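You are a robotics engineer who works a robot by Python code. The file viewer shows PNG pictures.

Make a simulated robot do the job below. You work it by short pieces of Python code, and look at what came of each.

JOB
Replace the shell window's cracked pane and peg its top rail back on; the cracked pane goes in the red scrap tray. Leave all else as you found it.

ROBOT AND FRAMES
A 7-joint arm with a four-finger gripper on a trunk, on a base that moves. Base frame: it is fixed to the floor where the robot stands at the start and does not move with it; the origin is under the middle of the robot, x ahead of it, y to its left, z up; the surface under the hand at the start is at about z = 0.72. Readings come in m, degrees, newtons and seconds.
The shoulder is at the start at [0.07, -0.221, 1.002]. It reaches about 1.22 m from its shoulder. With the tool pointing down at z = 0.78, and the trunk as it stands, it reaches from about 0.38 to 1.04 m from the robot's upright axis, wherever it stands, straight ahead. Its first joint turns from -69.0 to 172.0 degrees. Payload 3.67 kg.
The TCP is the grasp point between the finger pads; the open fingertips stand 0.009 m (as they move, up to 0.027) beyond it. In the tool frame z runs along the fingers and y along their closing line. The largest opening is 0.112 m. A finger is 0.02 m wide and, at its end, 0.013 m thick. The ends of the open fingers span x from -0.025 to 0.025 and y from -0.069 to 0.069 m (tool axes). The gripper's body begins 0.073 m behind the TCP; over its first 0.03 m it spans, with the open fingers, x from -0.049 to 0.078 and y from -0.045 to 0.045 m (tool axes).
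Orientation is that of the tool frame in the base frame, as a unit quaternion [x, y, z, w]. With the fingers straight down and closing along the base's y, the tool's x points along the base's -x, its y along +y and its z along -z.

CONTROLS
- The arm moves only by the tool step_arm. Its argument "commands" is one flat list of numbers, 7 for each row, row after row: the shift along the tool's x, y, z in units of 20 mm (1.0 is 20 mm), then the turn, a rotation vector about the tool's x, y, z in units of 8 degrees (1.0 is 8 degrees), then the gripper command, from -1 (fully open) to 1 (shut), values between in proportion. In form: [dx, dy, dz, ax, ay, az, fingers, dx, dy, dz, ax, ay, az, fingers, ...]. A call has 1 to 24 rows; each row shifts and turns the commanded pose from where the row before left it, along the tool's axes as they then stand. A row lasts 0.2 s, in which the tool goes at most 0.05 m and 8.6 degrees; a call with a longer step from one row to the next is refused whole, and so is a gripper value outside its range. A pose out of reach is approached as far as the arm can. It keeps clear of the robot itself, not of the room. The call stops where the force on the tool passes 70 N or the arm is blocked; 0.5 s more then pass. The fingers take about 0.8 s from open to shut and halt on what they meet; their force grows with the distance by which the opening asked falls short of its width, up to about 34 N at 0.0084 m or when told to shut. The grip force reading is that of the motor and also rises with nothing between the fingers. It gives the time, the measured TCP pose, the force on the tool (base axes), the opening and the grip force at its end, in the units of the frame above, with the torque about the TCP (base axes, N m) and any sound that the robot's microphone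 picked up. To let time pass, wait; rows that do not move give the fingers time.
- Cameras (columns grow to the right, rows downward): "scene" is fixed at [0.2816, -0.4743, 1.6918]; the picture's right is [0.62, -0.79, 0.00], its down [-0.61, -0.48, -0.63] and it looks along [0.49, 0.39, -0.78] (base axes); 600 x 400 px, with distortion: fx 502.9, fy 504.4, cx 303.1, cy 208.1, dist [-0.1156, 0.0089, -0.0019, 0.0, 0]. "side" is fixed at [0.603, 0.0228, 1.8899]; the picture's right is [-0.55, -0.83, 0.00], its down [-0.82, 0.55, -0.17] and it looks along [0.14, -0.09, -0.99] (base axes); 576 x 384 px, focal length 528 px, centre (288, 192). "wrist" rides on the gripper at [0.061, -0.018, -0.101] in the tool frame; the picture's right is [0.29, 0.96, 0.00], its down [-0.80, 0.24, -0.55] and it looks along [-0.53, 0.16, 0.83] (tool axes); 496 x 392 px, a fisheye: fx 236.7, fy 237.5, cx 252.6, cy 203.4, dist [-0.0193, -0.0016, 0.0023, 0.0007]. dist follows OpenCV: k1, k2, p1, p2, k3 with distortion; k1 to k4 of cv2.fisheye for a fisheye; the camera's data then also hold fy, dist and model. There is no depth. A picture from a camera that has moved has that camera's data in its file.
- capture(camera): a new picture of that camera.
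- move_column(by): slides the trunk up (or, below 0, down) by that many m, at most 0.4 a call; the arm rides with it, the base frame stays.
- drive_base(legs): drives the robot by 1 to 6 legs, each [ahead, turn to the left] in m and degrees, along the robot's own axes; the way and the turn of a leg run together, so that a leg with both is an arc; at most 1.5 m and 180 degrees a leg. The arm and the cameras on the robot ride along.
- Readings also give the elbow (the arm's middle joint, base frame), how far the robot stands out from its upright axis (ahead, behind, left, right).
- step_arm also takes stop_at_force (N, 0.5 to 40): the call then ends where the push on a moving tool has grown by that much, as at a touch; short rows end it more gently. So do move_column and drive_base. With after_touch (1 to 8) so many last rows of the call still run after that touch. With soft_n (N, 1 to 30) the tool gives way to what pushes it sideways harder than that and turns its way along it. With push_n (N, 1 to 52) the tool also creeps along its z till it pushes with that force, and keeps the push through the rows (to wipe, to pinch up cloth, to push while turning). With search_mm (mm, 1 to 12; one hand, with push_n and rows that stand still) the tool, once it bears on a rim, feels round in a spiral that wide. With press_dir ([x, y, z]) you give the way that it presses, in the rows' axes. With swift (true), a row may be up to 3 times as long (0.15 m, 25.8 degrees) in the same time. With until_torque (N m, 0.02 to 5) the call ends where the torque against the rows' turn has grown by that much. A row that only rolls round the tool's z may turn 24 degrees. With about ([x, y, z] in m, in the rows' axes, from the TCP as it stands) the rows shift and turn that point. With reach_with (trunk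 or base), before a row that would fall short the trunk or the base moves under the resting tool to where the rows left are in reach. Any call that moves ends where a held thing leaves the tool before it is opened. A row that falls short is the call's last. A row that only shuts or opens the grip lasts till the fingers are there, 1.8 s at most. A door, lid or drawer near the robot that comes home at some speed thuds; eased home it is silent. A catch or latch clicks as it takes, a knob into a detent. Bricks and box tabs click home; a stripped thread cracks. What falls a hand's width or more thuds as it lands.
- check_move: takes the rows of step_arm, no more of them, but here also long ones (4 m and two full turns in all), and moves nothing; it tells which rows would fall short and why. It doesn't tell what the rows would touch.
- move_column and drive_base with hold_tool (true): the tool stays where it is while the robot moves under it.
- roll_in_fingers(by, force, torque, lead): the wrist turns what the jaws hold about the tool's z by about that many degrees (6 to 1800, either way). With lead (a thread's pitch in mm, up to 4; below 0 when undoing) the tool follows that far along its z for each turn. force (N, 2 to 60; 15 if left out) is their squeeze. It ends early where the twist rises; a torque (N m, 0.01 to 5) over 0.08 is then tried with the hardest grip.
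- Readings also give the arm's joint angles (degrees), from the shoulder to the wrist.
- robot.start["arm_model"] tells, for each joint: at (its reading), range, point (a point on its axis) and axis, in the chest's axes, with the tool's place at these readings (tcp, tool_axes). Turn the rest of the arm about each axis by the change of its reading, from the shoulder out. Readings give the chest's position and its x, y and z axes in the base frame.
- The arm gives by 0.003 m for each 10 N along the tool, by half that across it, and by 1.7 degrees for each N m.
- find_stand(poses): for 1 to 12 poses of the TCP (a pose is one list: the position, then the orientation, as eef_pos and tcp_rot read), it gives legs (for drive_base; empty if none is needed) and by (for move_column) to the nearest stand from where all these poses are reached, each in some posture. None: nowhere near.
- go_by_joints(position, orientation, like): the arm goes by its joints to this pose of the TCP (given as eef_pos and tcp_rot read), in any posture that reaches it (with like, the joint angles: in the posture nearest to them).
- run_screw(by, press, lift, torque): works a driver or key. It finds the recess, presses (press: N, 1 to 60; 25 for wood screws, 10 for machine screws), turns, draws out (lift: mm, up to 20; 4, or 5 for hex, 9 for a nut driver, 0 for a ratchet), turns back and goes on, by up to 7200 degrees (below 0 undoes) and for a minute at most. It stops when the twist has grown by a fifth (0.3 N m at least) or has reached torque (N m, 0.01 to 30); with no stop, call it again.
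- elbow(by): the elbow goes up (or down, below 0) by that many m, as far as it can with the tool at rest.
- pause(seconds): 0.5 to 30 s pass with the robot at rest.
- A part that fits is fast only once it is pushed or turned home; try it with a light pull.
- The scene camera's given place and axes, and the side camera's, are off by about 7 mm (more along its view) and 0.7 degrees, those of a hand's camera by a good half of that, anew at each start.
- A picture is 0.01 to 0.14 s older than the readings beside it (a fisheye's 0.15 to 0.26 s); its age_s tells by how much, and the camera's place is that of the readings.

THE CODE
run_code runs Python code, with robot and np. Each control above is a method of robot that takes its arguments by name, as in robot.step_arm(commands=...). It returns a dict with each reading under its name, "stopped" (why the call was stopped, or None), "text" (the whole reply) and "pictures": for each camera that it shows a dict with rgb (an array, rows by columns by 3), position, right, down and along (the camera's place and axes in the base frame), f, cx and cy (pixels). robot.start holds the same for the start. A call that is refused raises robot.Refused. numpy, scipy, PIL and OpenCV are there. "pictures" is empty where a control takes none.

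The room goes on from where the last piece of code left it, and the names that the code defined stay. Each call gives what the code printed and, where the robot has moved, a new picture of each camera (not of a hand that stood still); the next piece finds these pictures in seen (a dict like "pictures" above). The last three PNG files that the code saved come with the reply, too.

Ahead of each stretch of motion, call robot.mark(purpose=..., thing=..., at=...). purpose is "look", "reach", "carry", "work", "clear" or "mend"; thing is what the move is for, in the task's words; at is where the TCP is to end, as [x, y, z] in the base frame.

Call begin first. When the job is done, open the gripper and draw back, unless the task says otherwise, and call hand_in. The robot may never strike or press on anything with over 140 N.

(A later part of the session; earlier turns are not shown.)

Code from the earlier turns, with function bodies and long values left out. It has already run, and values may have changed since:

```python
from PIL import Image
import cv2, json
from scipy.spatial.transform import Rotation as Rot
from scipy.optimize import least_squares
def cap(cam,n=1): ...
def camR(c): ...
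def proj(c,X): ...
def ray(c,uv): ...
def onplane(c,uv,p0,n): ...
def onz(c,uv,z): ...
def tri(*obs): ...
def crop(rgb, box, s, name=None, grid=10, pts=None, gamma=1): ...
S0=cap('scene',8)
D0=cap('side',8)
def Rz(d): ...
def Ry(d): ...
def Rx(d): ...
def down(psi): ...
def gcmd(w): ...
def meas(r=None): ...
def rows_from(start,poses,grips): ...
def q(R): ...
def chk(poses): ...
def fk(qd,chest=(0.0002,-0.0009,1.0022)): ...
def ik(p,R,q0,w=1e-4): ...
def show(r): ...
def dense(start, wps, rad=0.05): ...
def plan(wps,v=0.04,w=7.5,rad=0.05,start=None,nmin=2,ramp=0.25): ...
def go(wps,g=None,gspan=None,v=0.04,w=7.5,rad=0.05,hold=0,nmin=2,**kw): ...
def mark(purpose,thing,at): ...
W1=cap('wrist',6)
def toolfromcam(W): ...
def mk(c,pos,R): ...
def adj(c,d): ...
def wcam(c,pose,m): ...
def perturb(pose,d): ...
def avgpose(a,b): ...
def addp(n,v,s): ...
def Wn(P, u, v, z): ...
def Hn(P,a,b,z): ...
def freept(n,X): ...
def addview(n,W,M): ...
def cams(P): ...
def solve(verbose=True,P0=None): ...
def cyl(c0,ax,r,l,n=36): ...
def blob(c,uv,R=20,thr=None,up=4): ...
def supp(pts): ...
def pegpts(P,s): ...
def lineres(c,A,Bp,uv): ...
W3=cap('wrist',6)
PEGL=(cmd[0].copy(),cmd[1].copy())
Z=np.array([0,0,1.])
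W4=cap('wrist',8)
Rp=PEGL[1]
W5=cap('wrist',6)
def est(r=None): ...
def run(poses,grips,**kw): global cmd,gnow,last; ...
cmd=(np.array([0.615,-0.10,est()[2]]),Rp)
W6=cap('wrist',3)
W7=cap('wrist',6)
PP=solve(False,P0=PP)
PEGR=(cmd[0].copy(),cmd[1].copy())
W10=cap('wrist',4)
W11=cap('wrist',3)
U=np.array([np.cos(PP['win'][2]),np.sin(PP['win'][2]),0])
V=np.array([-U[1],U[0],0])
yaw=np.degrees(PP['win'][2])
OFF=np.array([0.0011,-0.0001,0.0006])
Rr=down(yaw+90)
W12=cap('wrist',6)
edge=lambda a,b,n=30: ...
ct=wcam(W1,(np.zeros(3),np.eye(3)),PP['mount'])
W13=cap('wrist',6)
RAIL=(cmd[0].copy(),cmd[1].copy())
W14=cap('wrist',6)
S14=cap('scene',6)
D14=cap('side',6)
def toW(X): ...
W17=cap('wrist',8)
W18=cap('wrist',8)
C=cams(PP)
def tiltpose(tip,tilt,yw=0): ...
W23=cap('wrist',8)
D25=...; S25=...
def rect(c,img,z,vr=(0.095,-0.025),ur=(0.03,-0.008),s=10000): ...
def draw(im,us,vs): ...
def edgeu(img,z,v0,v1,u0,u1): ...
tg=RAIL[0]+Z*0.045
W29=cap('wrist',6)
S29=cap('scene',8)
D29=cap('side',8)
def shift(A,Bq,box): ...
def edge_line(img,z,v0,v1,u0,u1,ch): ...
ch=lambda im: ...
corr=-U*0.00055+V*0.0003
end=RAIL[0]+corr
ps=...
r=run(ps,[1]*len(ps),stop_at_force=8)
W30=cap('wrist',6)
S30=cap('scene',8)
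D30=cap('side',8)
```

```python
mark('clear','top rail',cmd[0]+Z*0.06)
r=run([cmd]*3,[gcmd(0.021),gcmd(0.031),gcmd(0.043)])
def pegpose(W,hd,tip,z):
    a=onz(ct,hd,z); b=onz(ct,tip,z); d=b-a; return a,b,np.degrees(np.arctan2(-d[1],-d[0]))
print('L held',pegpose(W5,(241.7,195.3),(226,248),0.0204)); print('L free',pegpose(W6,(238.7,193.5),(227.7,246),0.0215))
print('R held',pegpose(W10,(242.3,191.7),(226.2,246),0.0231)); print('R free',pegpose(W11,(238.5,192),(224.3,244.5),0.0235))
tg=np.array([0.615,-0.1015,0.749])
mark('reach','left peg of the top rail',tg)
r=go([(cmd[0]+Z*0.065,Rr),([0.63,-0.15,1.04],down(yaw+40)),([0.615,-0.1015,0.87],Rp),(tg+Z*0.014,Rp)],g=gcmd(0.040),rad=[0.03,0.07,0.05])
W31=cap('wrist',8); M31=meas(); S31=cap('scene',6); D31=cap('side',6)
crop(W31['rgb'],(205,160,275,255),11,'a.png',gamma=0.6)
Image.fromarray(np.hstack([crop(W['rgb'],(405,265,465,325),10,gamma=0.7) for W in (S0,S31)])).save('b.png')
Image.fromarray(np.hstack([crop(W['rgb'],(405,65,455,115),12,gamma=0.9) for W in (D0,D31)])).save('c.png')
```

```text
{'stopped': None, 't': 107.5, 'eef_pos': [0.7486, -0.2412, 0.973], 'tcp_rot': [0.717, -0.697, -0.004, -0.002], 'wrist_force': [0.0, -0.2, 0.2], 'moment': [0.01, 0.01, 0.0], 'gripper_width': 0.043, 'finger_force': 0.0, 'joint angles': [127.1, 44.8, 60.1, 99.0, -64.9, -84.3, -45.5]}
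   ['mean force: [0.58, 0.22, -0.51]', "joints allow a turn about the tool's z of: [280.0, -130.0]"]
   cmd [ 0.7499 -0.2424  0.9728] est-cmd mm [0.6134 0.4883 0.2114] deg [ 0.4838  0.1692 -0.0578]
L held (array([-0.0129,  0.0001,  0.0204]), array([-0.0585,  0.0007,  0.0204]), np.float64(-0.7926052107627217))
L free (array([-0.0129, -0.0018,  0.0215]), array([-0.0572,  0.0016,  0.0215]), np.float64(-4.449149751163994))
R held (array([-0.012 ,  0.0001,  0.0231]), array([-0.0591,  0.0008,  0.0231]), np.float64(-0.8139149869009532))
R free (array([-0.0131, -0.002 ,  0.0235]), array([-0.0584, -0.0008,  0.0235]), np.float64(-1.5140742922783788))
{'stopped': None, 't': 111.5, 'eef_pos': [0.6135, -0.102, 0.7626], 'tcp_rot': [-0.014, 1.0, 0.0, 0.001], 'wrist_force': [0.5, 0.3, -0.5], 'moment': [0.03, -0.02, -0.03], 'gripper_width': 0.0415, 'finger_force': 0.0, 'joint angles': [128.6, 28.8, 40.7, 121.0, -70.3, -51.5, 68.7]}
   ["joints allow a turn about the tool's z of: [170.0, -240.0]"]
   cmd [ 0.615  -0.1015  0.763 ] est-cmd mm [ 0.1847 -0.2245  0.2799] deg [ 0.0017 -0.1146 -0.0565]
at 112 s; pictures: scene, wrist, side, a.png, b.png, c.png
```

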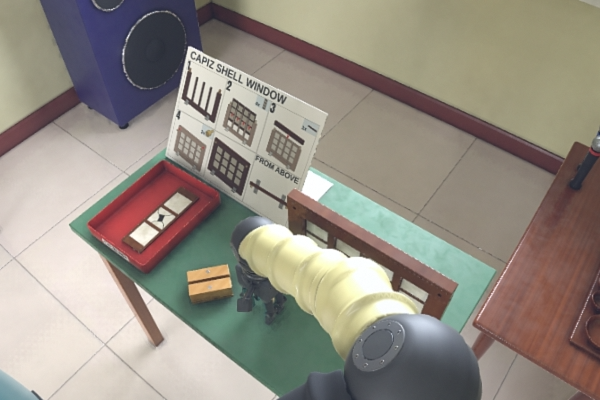

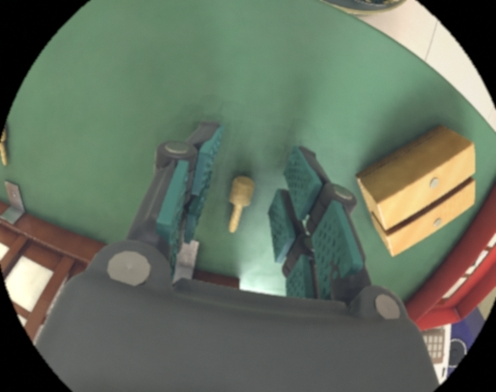

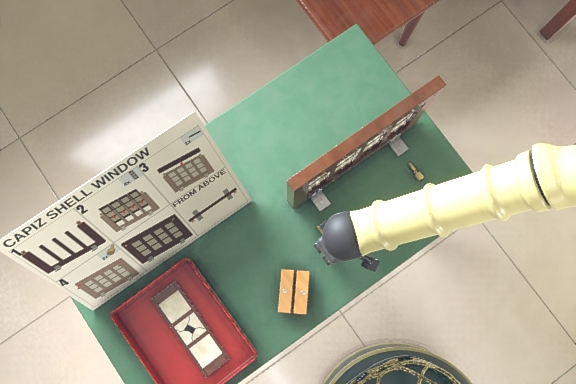

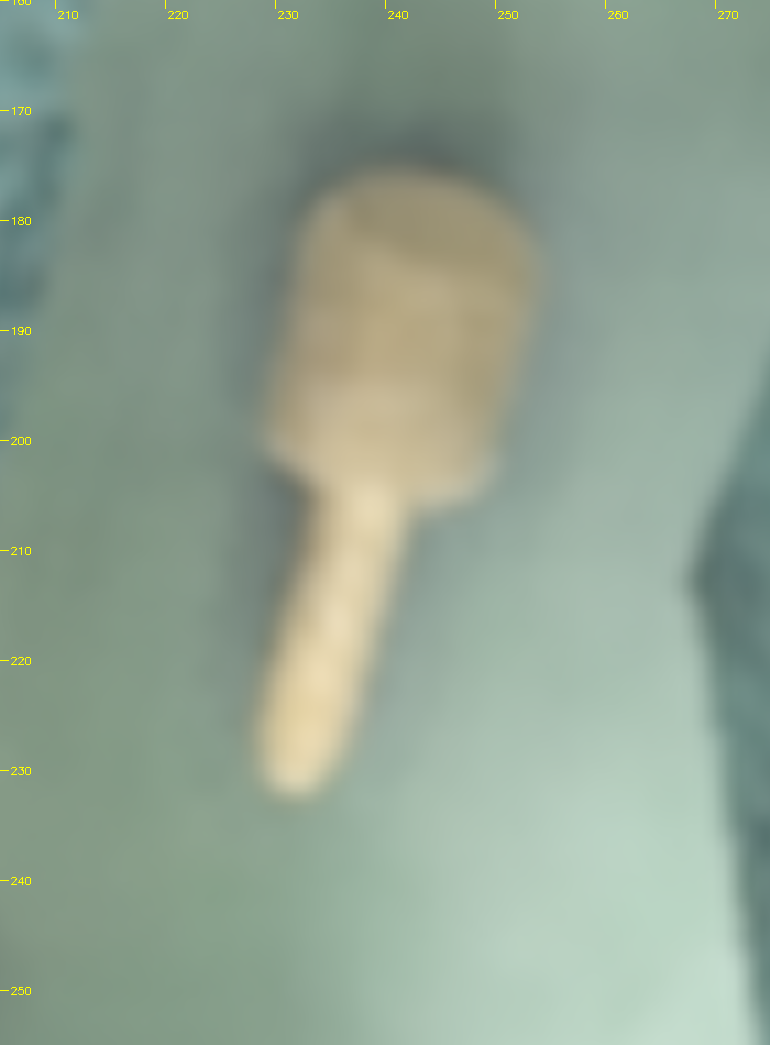

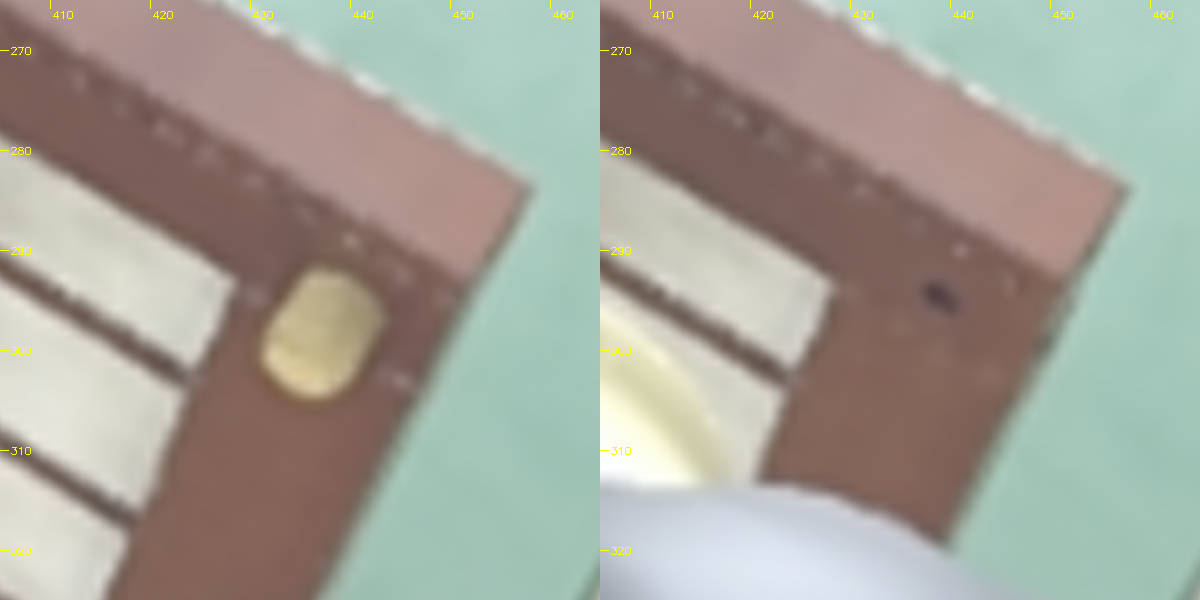

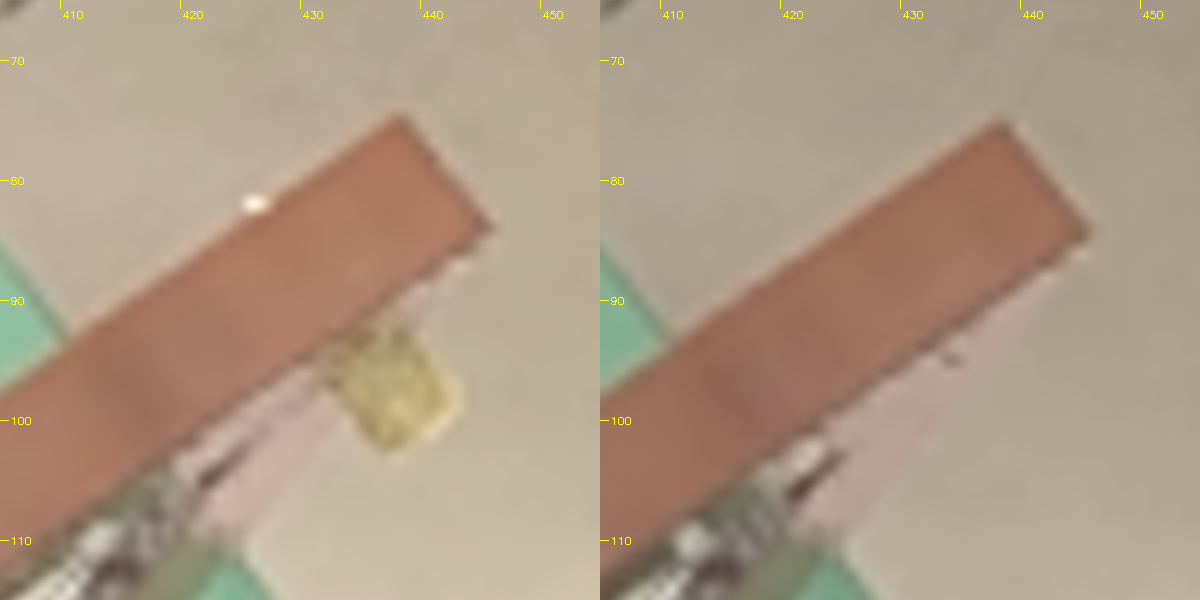

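```python
print('rail shift px side',shift(D0,D31,(430,70,450,88)),'scene',shift(S0,S31,(446,278,463,296)))
a,b,ang=pegpose(W31,(243.6,180.2),(232.2,230.7),0.0375); print(a,b,ang)
dyaw=-(ang+0.8)   # about the tool's z
Rg=Rp@Rot.from_euler('z',-dyaw*-1 if False else (ang+0.8),degrees=True).as_matrix()
d=(b-a)/np.linalg.norm(b-a); print('peg dir in new tool',Rg.T@Rp@d)
ph=cmd[0]+Rp@a
tg=ph-Rg@np.array([-0.0125,0.0001,0.0235]); print(tg)
assert abs(tg[2]-0.749)<0.001 and abs((Rg.T@Rp@d)[1]-0.014)<0.01
mark('reach','left peg of the top rail',tg)
ps,_=plan([(tg,Rg)],v=0.006,nmin=4)
r=run(ps+[ps[-1]]*4,list(np.linspace(gcmd(0.036),gcmd(0.022),len(ps)))+[gcmd(0.016),1,1,1])
W32=cap('wrist',8)
Image.fromarray(np.hstack([crop(W['rgb'],(210,175,265,260),8,gamma=0.55) for W in (W10,W32)])).save('a.png')
```

```text
rail shift px side [-0.106  0.444  0.985] scene [-0.392  0.108  0.991]
[-0.0116  0.0004  0.0375] [-0.0557  0.0035  0.0375] -4.069331733331205
peg dir in new tool [-0.9999  0.014   0.    ]
[ 0.6141 -0.1019  0.749 ]
{'stopped': None, 't': 113.7, 'eef_pos': [0.6136, -0.1008, 0.7493], 'tcp_rot': [-0.043, 0.999, 0.001, -0.001], 'wrist_force': [0.1, 0.5, -0.1], 'moment': [-0.03, 0.04, 0.01], 'gripper_width': 0.0145, 'finger_force': 33.8, 'joint angles': [127.2, 28.8, 40.7, 121.0, -71.8, -50.9, 66.4]}
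   ['mean force: [-0.18, -0.09, 0.27]', "joints allow a turn about the tool's z of: [180.0, -240.0]"]
   cmd [ 0.6141 -0.1019  0.749 ] est-cmd mm [ 0.8185  0.7994 -0.455 ] deg [ 0.1096  0.1194 -0.0007]
at 114 s; pictures: scene, wrist, side, a.png
```

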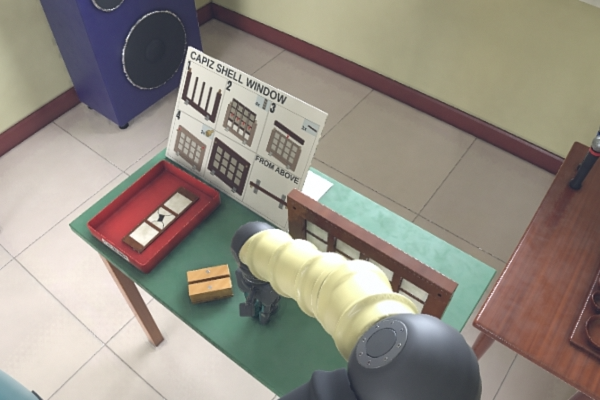

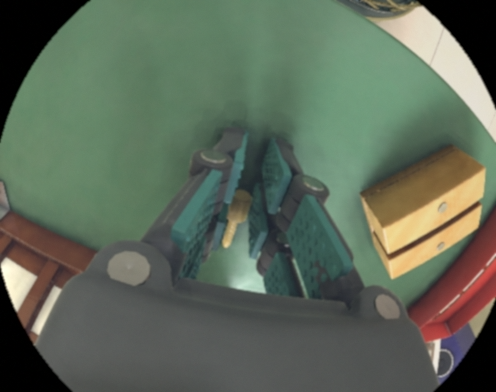

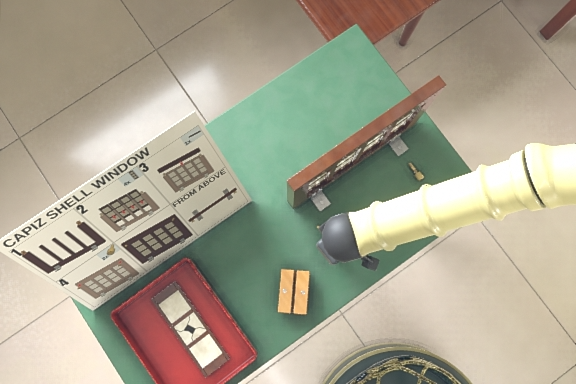

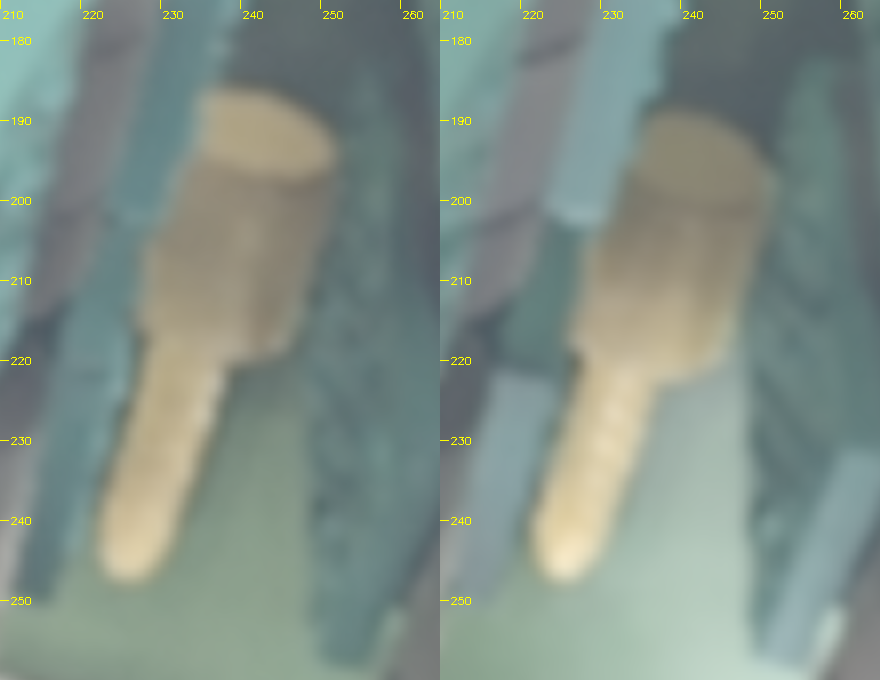

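```python
D64=np.array([[np.cos(t),np.sin(t)] for t in np.linspace(0,2*np.pi,90,endpoint=False)])
def rings(p0,ax,prof,n=40):
    e1=np.cross(ax,[0,0,1.]); e1/=np.linalg.norm(e1); e2=np.cross(ax,e1); t=np.linspace(0,2*np.pi,n,endpoint=False)
    ring=np.outer(np.cos(t),e1)+np.outer(np.sin(t),e2); return np.vstack([p0+ax*s+ring*r for s,r in prof])
def pegparts(p0,ax,sh):
    rh,lh,chf,rs,L,lt,rt=sh
    return rings(p0,ax,[(0,rh-chf),(chf,rh),(lh,rh)]),rings(p0,ax,[(lh-0.003,rs),(L-lt,rs),(L,rt)])
def sdist(c,parts,pts):
    return np.min([((pts@D64.T)-(proj(c,X)@D64.T).max(0)).max(1) for X in parts],0)
def contour(c,uv,R,up=4,frac=0.5):
    a=np.asarray(c['rgb'],np.float32); x0,y0=int(uv[0]-R),int(uv[1]-R)
    im=cv2.warpAffine(a,np.array([[up,0,-x0*up],[0,up,-y0*up]],float),(2*R*up,2*R*up),flags=cv2.INTER_CUBIC)
    f=(im[...,0]-im[...,1])+0.35*(im[...,0]-im[...,2]); fg=f[R*up-3:R*up+3,R*up-3:R*up+3].mean(); 
    m=(f>np.median(f)+0.5*(fg-np.median(f))).astype(np.uint8); n,lab=cv2.connectedComponents(m); m=(lab==lab[R*up,R*up]).astype(np.uint8)
    ringm=cv2.dilate(m,np.ones((21,21)))-cv2.dilate(m,np.ones((13,13))); bg=np.median(f[ringm>0])
    m=(f>bg+frac*(fg-bg)).astype(np.uint8); n,lab=cv2.connectedComponents(m); m=(lab==lab[R*up,R*up]).astype(np.uint8)
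    cs,_=cv2.findContours(m,cv2.RETR_EXTERNAL,cv2.CHAIN_APPROX_NONE); return max(cs,key=len)[::4,0,:]/up+[x0,y0]
wc=lambda W:wcam(W,toolfromcam(W),PP['mount'])
hL=np.array([0.627,-0.1012,0.7253]); hR=np.array([0.632,-0.3515,0.7253])
VW=[('L',wc(W6),W6,50),('L',wc(W31),W31,50),('L',wc(W23),W23,30),('L',wc(W11),W11,25),('L',wc(W7),W7,25),('L',C['D'],D25,22),('L',C['S'],S25,22),
    ('R',wc(W11),W11,50),('R',wc(W12),W12,32),('R',wc(W17),W17,32),('R',wc(W18),W18,32),('R',C['D'],D25,22),('R',C['S'],S25,22)]
CT=[]
for s,c,I,R in VW:
    uv=proj(c,(hL if s=='L' else hR)+U*0.008)[0]; CT.append(contour(I,uv,R))
def axis(yw,pt): return np.array([np.cos(yw)*np.cos(pt),np.sin(yw)*np.cos(pt),-np.sin(pt)])
def unp(x):
    sh=x[:7]*1e-3; o=[]
    for i,(s,c,I,R) in enumerate(VW):
        j=7 if s=='L' else 9; o.append((pegparts((hL if s=='L' else hR),axis(*np.radians(x[j:j+2])),sh),x[11+2*i:13+2*i]))
    return o
x0=np.r_[7.6,17,1.5,3.4,46,4,1.8, 5,0,2.5,0, np.zeros(2*len(VW))]
f=lambda x:np.concatenate([sdist(VW[i][1],pp,CT[i]-off)/np.sqrt(len(CT[i])/30) for i,(pp,off) in enumerate(unp(x))]+[(x[:7]-x0[:7])/3,x[11:]/10])
s=least_squares(f,x0,loss='soft_l1',f_scale=0.4); print(s.x[:11].round(2),np.sqrt(np.diag(np.linalg.inv(s.jac.T@s.jac)))[:11]*0.5); SH=s.x[:7]*1e-3
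ims=[]
for i,(pp,off) in enumerate(unp(s.x)):
    m=CT[i].mean(0).astype(int); R=36 if VW[i][3]==50 else 18; sc=216/(2*R)
    im=crop(VW[i][2]['rgb'],(m[0]-R,m[1]-R,m[0]+R,m[1]+R),sc,grid=0,gamma=0.8)
    for X in pp: cv2.polylines(im,[cv2.convexHull(((proj(VW[i][1],X)+off-m+R)*sc).astype(np.int32))],True,(0,255,255),1)
    for p in CT[i]: cv2.circle(im,tuple(int(v) for v in (p-m+R)*sc),1,(255,0,0),-1)
    ims.append(im)
ims+=[ims[0]*0]*2
Image.fromarray(np.vstack([np.hstack(ims[i:i+5]) for i in (0,5,10)])).save('a.png')
```

```text
[ 6.83 16.39  1.79  3.11 44.64  4.46  1.97  4.37  1.4   0.96 -0.84] [0.0604 0.3087 0.3687 0.0601 0.4031 0.8612 0.2063 0.2042 0.4554 0.2623 0.8283]
at 114 s; pictures: a.png
```

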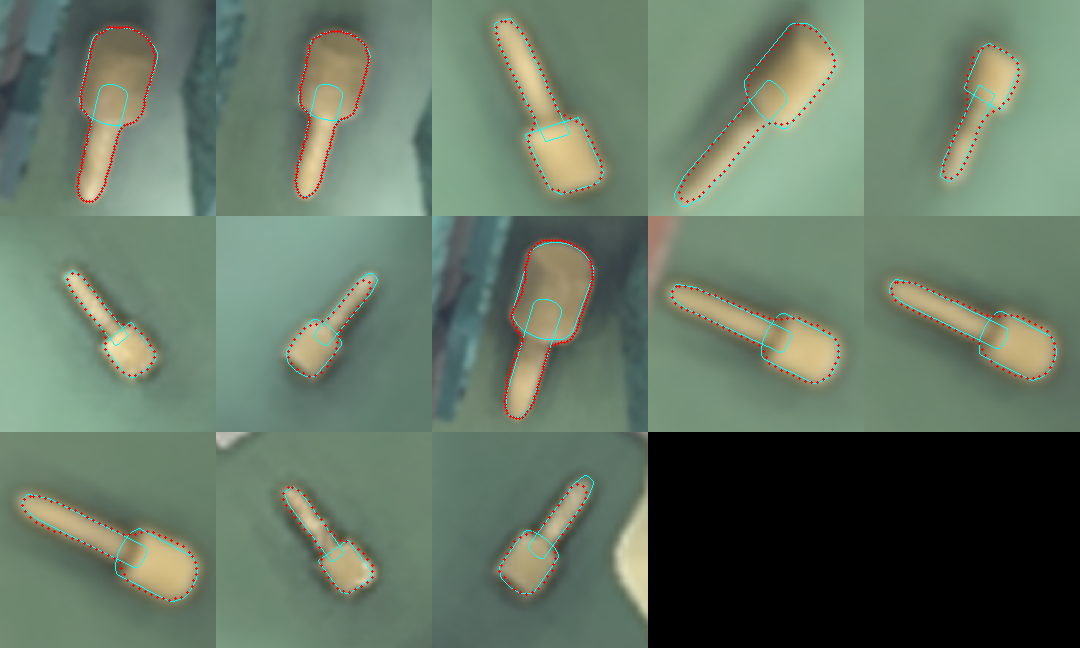

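```python
def camat(c): return wcam(W1,(c[0]-OFF,c[1]),PP['mount'])
f0=Wn(PP,0,0,0)
hl=[toW(onplane(camat((PEGL[0]-U*0.036,Rp)),(222.8,251.7),f0,U)),toW(onplane(C['S'],(293.9,207.5),f0-U*0.0005,U))]
hr=[toW(onplane(camat((PEGR[0]-U*0.036,Rp)),(224.2,250.7),f0,U)),toW(onplane(C['S'],(439,294.7),f0-U*0.0005,U))]
print(hl,hr)
for n,cm,uv in (('L',PEGL,(243.5,283)),('R',PEGR,(240,280))): print(n,'rail top edge',toW(onz(camat((cm[0]-U*0.036,Rp)),uv,0.9709)))
a,b,ang=pegpose(W32,(241.4,195),(225.7,246.2),0.023); print(a,b,ang)
tipL=onz(ct,(225.7,246.2),0.0240); print(tipL)
Ri=Ry(-1.0)@Rp if False else Rot.from_rotvec(V*np.radians(-1.0)).as_matrix()@Rp
print('peg axis',Ri@np.array([-np.cos(.025),0,np.sin(.025)]))
holeL=Wn(PP,0,0.1543+0.0004,0)*[1,1,0]+Z*0.9460
def tcp_for(hole,tip,R,gap): return hole-U*gap-R@(tip*[1,0.5,1])+OFF
pre=tcp_for(holeL,tipL,Ri,0.005); print(pre,PEGL[0]-U*0.036)
mark('carry','left peg of the top rail',pre+U*0.033)
r=go([(cmd[0]+Z*0.08,cmd[1]),(pre-U*0.05,Ri),(pre,Ri)],v=0.03,rad=[0.04,0.045])
W33=cap('wrist',8); S33=cap('scene',6); D33=cap('side',6); M33=meas()
Image.fromarray(np.hstack([crop(W['rgb'],(200,215,255,290),11,gamma=0.55) for W in (W4,W33)])).save('a.png')
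crop(S33['rgb'],(255,175,325,245),12,'b.png',gamma=0.7)
```

```text
[array([-0.    ,  0.1534,  0.9446]), array([-0.0005,  0.1549,  0.9473])] [array([-0.    , -0.1533,  0.9452]), array([-0.0005, -0.1538,  0.9478])]
L rail top edge [-0.0016  0.1693  0.9709]
R rail top edge [-0.0015 -0.1407  0.9709]
[-0.0143  0.0002  0.023 ] [-0.0593  0.0005  0.023 ] -0.34803649393615893
[-0.0602  0.0006  0.024 ]
peg axis [ 0.9996  0.029  -0.0075]
[ 0.6697 -0.0906  0.9695] [ 0.6717 -0.0909  0.9663]
{'stopped': None, 't': 116.6, 'eef_pos': [0.6682, -0.0897, 0.9701], 'tcp_rot': [-0.016, 1.0, 0.001, 0.007], 'wrist_force': [-0.3, 0.7, -0.7], 'moment': [0.0, 0.0, -0.01], 'gripper_width': 0.0145, 'finger_force': 33.7, 'joint angles': [138.3, 30.7, 50.4, 109.6, -54.0, -69.7, 56.0]}
   ["joints allow a turn about the tool's z of: [170.0, -240.0]"]
   cmd [ 0.6697 -0.0906  0.9695] est-cmd mm [-0.3094  0.2809  0.8073] deg [0.0954 0.1992 0.1735]
at 117 s; pictures: scene, wrist, side, a.png, b.png
```

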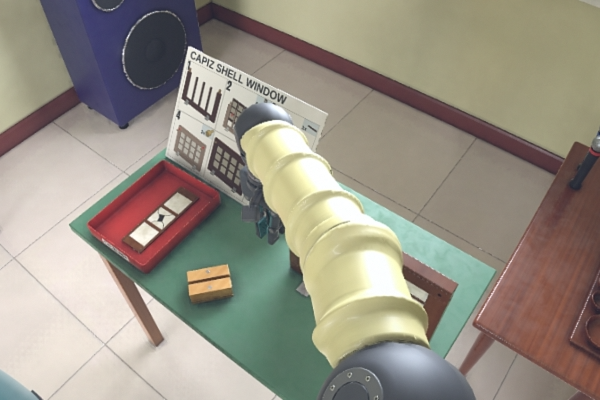

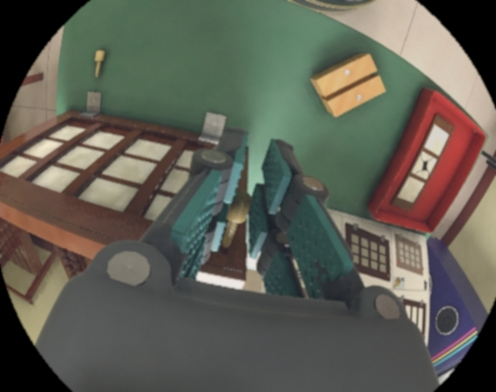

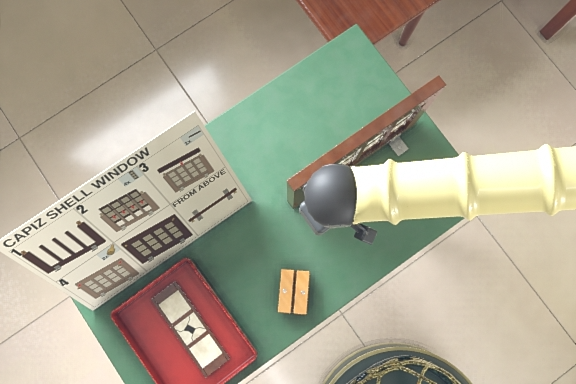

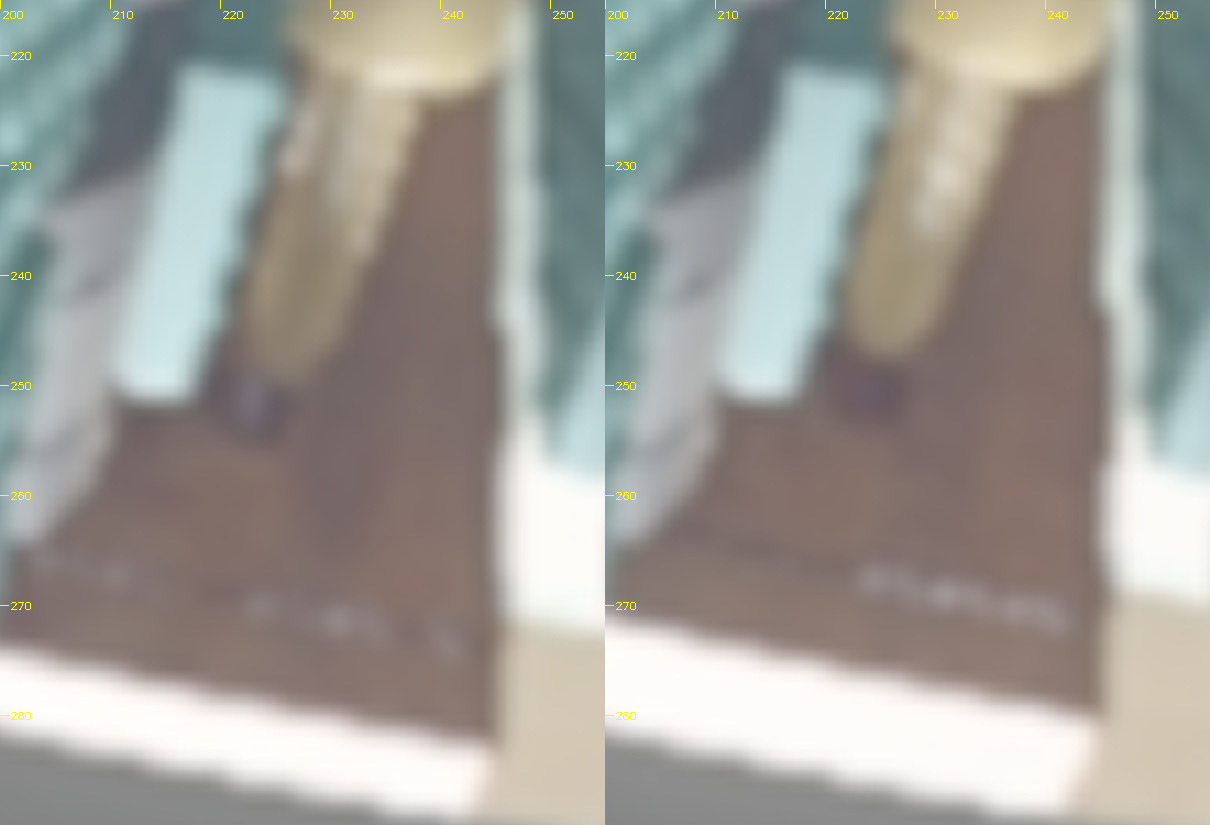

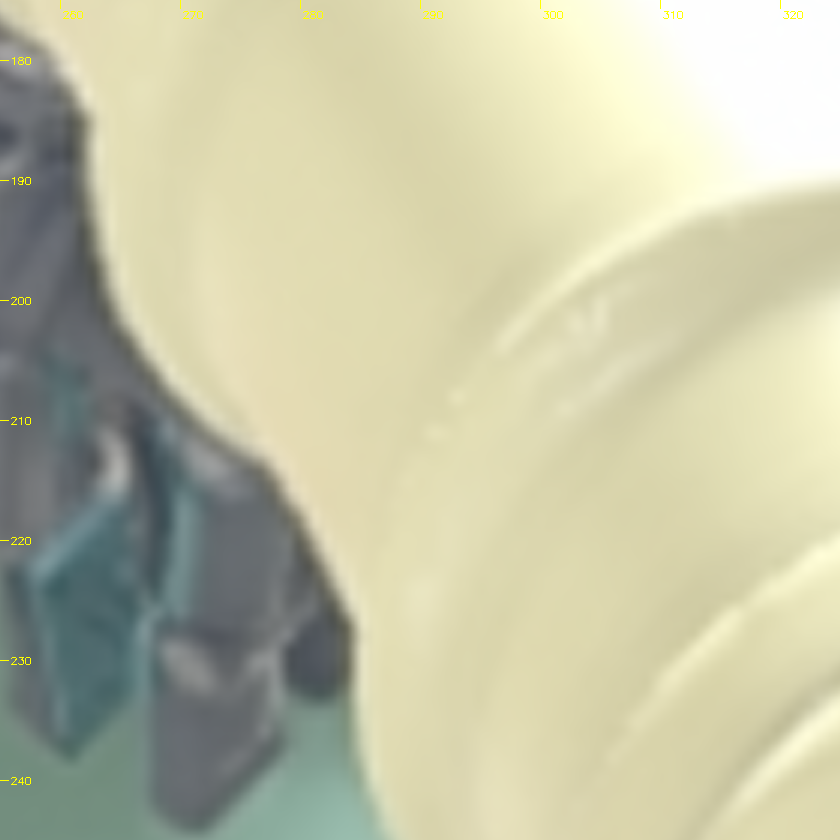

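```python
p0=cmd[0]-V*0.0002
mark('work','left peg of the top rail',p0+U*0.034)
ps=[(p0+U*d,Ri) for d in np.r_[0.001,np.arange(0.003,0.0275,0.002)]]
r=run(ps,[1]*len(ps),stop_at_force=7)
print('advance',(cmd[0]-p0)@U)
W34=cap('wrist',8)
crop(W34['rgb'],(200,175,275,290),9,'a.png',gamma=0.5)
```

```text
{'stopped': None, 't': 119.7, 'eef_pos': [0.6947, -0.0896, 0.9697], 'tcp_rot': [-0.018, 1.0, 0.001, 0.006], 'wrist_force': [-0.9, -0.2, 0.0], 'moment': [-0.03, 0.0, 0.03], 'gripper_width': 0.0145, 'finger_force': 33.4, 'joint angles': [136.7, 29.5, 50.5, 105.7, -53.8, -70.5, 53.8]}
   ["joints allow a turn about the tool's z of: [170.0, -240.0]"]
   cmd [ 0.6967 -0.09    0.9695] est-cmd mm [0.0859 0.2859 0.667 ] deg [0.0917 0.3138 0.4026]
advance 0.02700000000000003
at 120 s; pictures: scene, wrist, side, a.png
```

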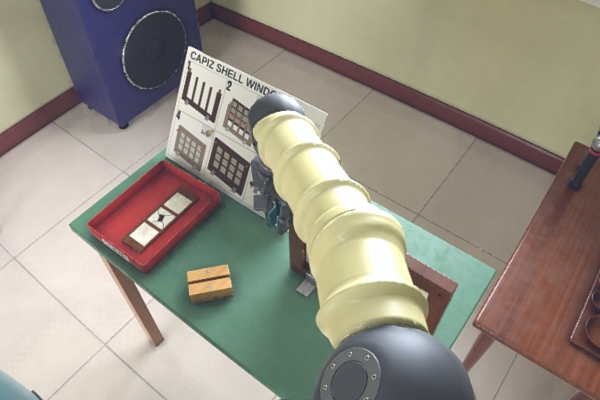

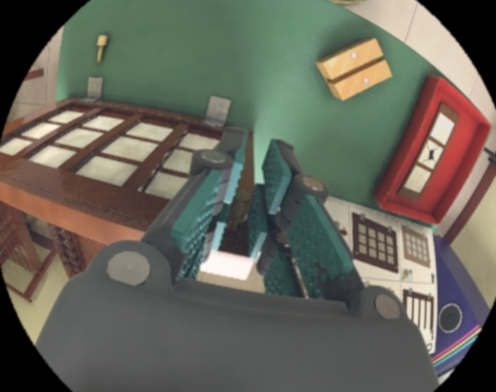

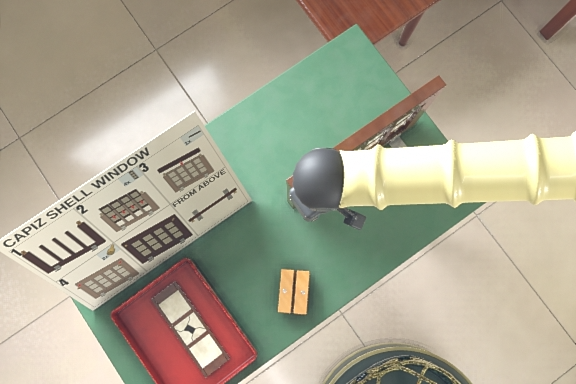

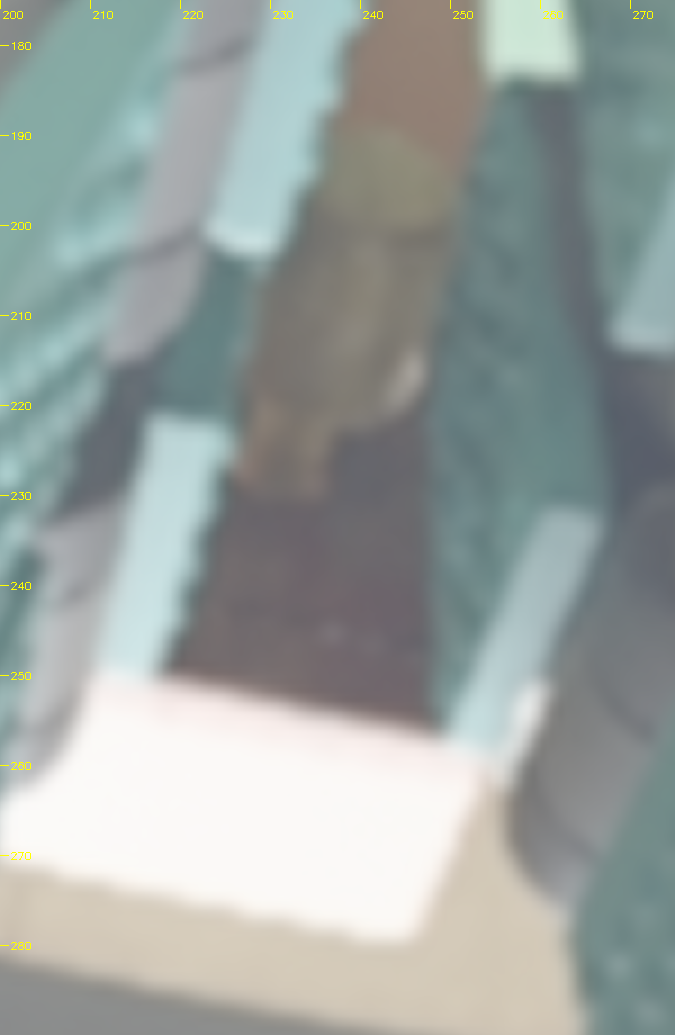

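```python
p1=cmd[0]
ps=[(p1+U*d,Ri) for d in np.r_[0.0015,0.0035,0.005,np.arange(0.006,0.0135,0.001)]]
r=run(ps,[1]*len(ps),stop_at_force=12)
print('advance',(cmd[0]-p0)@U)
W35=cap('wrist',8)
Image.fromarray(np.hstack([crop(W['rgb'],(210,175,270,280),9,gamma=0.45) for W in (W3,W35)])).save('a.png')
```

```text
{'stopped': None, 't': 122.1, 'eef_pos': [0.7051, -0.0889, 0.9698], 'tcp_rot': [-0.017, 1.0, 0.001, 0.004], 'wrist_force': [-11.3, -0.1, -0.5], 'moment': [-0.01, 0.25, 0.01], 'gripper_width': 0.0145, 'finger_force': 33.7, 'joint angles': [136.2, 28.8, 50.3, 104.0, -53.2, -70.9, 52.8]}
   ["joints allow a turn about the tool's z of: [170.0, -230.0]"]
   cmd [ 0.7097 -0.0896  0.9695] est-cmd mm [-4.0905  0.1003  0.8922] deg [0.0894 0.5429 0.2881]
advance 0.04000000000000002
at 122 s; pictures: scene, wrist, side, a.png
```

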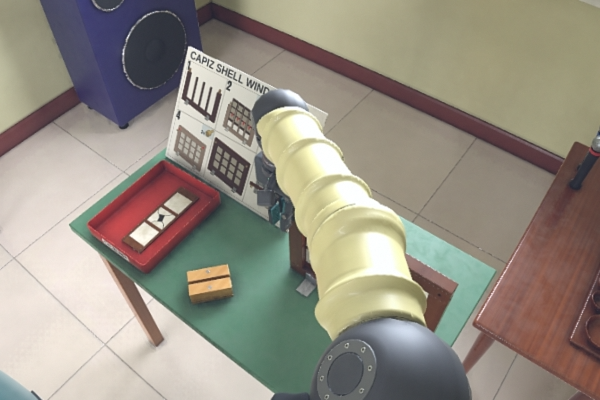

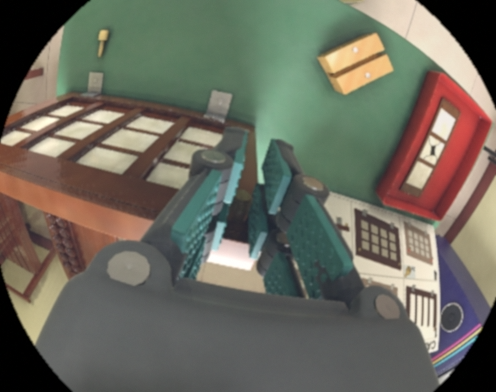

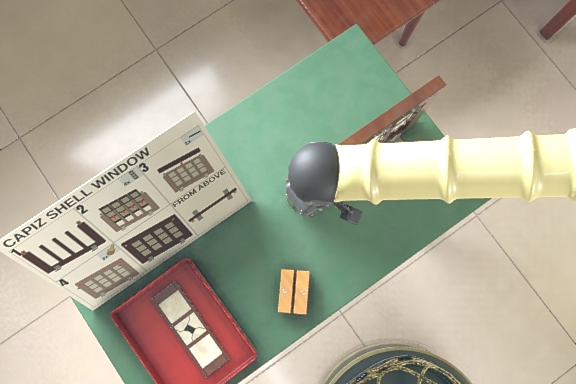

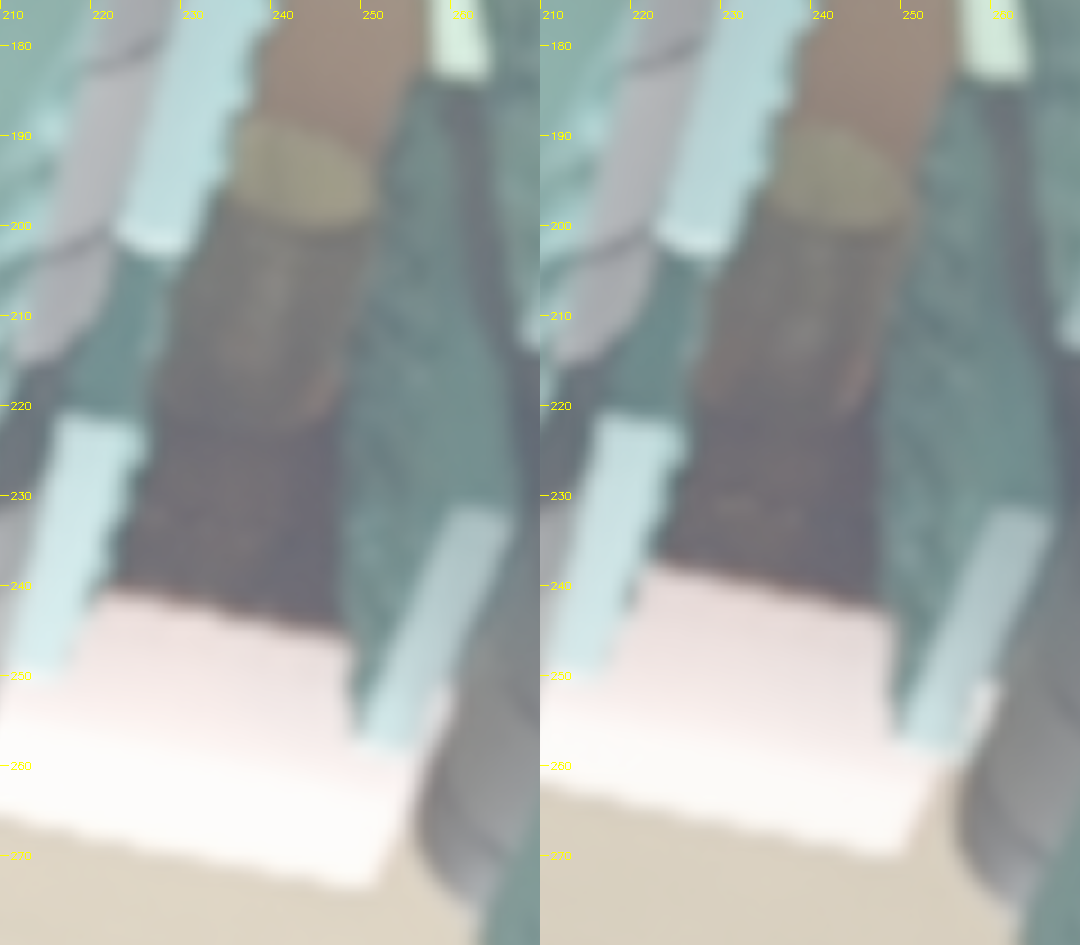

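```python
c0=cmd[0]
mark('clear','left peg of the top rail',c0-U*0.04)
r=run([(c0-U*d,Ri) for d in (0.002,0.003,0.003,0.003,0.003,0.003)],[1,1,gcmd(0.010),gcmd(0.018),gcmd(0.027),gcmd(0.036)])
W36=cap('wrist',6)
tg=np.array([0.6205,-0.3518,0.749])
mark('reach','right peg of the top rail',tg)
r=go([(cmd[0]-U*0.06,Rp),([0.6205,-0.345,0.86],Rp),(tg+Z*0.014,Rp)],g=gcmd(0.040),rad=[0.035,0.06])
W37=cap('wrist',8); S37=cap('scene',8); D37=cap('side',8)
crop(W37['rgb'],(205,160,275,255),11,'a.png',gamma=0.6)
Image.fromarray(np.hstack([crop(W['rgb'],(278,183,318,228),14,gamma=0.7) for W in (S0,S37)])).save('b.png')
Image.fromarray(np.hstack([crop(W['rgb'],(280,165,320,210),14,gamma=0.9) for W in (D0,D37)])).save('c.png')
print(shift(D0,D37,(298,184,311,198)),shift(S0,S37,(285,203,299,218)))
```

```text
{'stopped': None, 't': 123.7, 'eef_pos': [0.705, -0.0885, 0.9681], 'tcp_rot': [-0.015, 1.0, 0.001, 0.007], 'wrist_force': [0.6, 0.1, 0.7], 'moment': [0.01, -0.02, -0.02], 'gripper_width': 0.0358, 'finger_force': 0.1, 'joint angles': [136.4, 28.9, 50.1, 104.3, -53.5, -70.4, 53.0]}
   ['mean force: [-0.68, -0.12, 0.06]', "joints allow a turn about the tool's z of: [170.0, -230.0]"]
   cmd [ 0.7067 -0.0897  0.9695] est-cmd mm [0.2622 0.4753 0.4001] deg [0.0964 0.1993 0.059 ]
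{'stopped': None, 't': 127.1, 'eef_pos': [0.6194, -0.3513, 0.7635], 'tcp_rot': [-0.016, 1.0, 0.001, 0.002], 'wrist_force': [0.0, -0.1, 0.5], 'moment': [0.01, -0.02, 0.02], 'gripper_width': 0.0395, 'finger_force': 0.1, 'joint angles': [135.6, 56.8, 30.6, 120.1, -77.9, -62.9, 46.1]}
   ["joints allow a turn about the tool's z of: [230.0, -220.0]"]
   cmd [ 0.6205 -0.3518  0.763 ] est-cmd mm [ 0.437  -0.0502  0.8026] deg [ 0.1179 -0.2275  0.1726]
[-0.286 -0.176  0.907] [-0.109 -0.126  0.985]
at 127 s; pictures: scene, wrist, side, a.png, b.png, c.png
```

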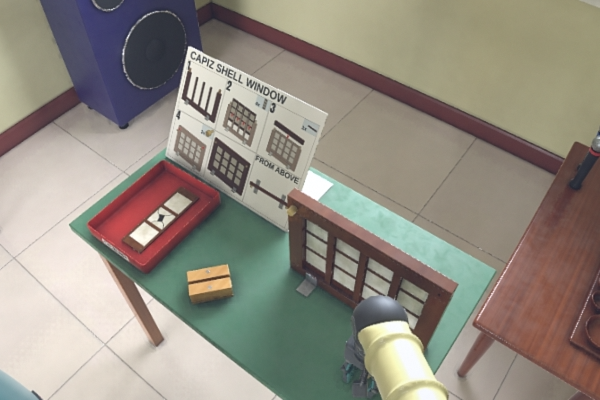

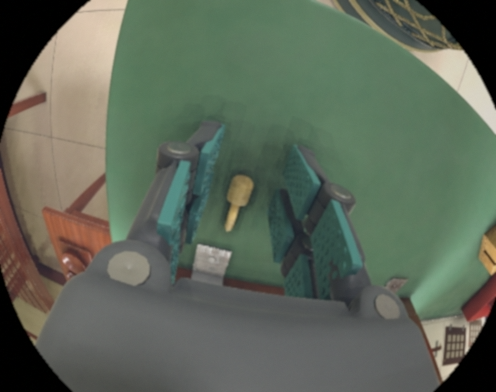

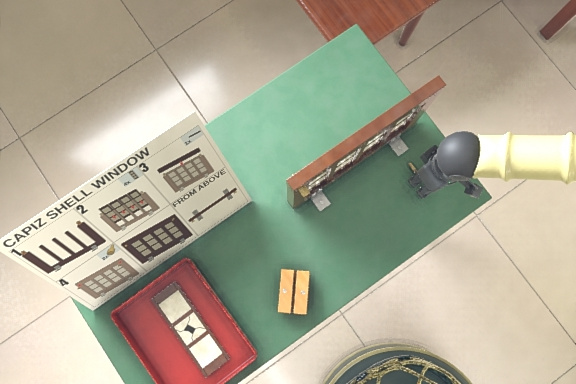

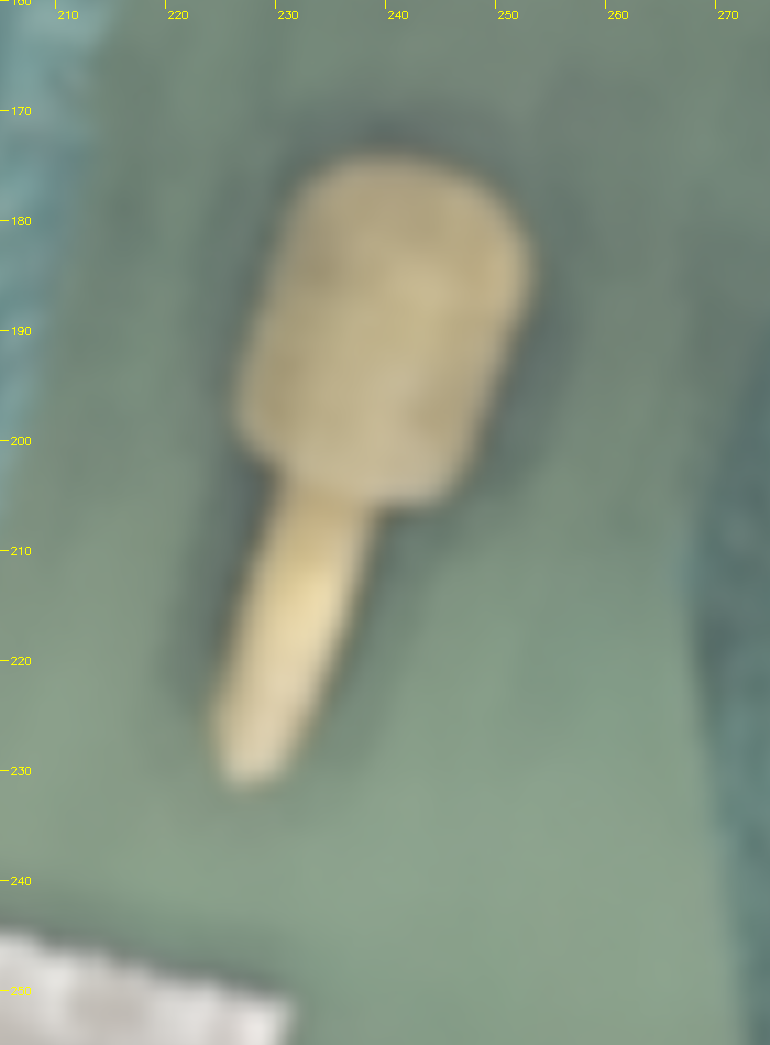

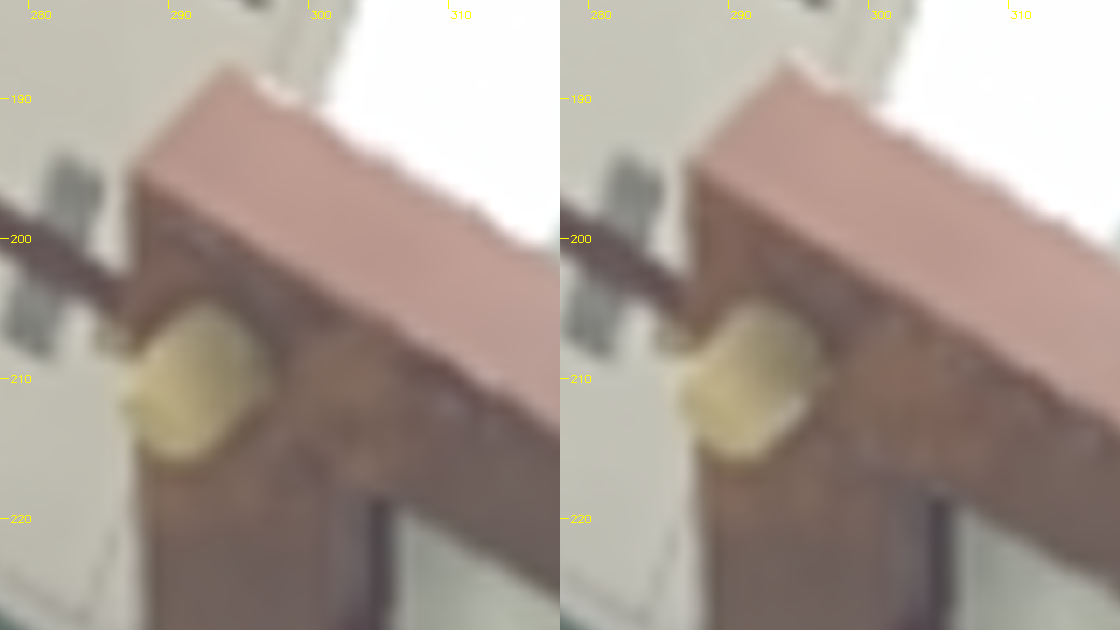

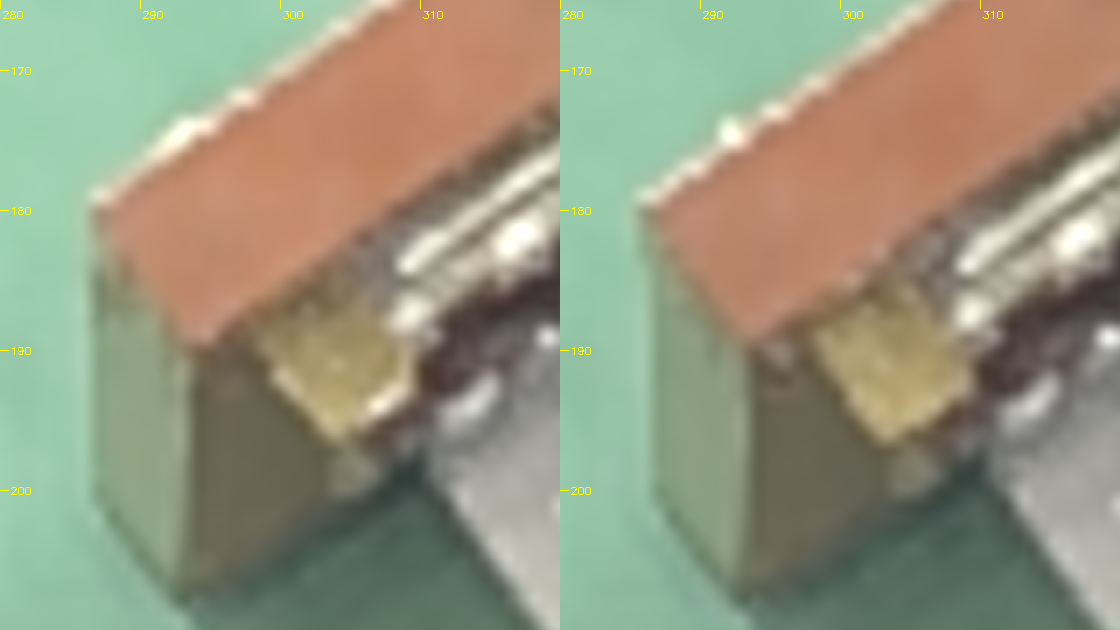

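```python
a,b,ang=pegpose(W37,(242.2,179.6),(227.9,229.9),0.038); print(a,b,ang)
Rg=Rp@Rot.from_euler('z',(ang+0.5),degrees=True).as_matrix()
tg=cmd[0]+Rp@a-Rg@np.array([-0.0125,0.0001,0.0235]); print(tg)
assert abs(tg[2]-0.749)<0.001 and abs(ang)<4
mark('reach','right peg of the top rail',tg)
ps,_=plan([(tg,Rg)],v=0.006,nmin=4)
r=run(ps+[ps[-1]]*4,list(np.linspace(gcmd(0.036),gcmd(0.022),len(ps)))+[gcmd(0.016),1,1,1])
W38=cap('wrist',8)
Image.fromarray(np.hstack([crop(W['rgb'],(215,175,260,260),9,gamma=0.55) for W in (W10,W32,W38)])).save('a.png')
```

```text
[-0.0116 -0.0006  0.038 ] [-0.0563  0.0002  0.038 ] -1.0345019340912895
[ 0.6197 -0.3526  0.7485]
{'stopped': None, 't': 129.3, 'eef_pos': [0.6174, -0.3517, 0.748], 'tcp_rot': [-0.02, 1.0, 0.002, 0.001], 'wrist_force': [0.1, 0.0, 0.5], 'moment': [-0.04, 0.0, -0.01], 'gripper_width': 0.0145, 'finger_force': 33.5, 'joint angles': [134.5, 56.6, 30.0, 120.1, -78.7, -61.5, 45.8]}
   ['mean force: [-0.07, -0.1, 0.18]', "joints allow a turn about the tool's z of: [230.0, -220.0]"]
   cmd [ 0.6197 -0.3526  0.7485] est-cmd mm [-0.1167  0.0153  0.0653] deg [ 0.2313 -0.1102  0.0964]
at 129 s; pictures: scene, wrist, side, a.png
```

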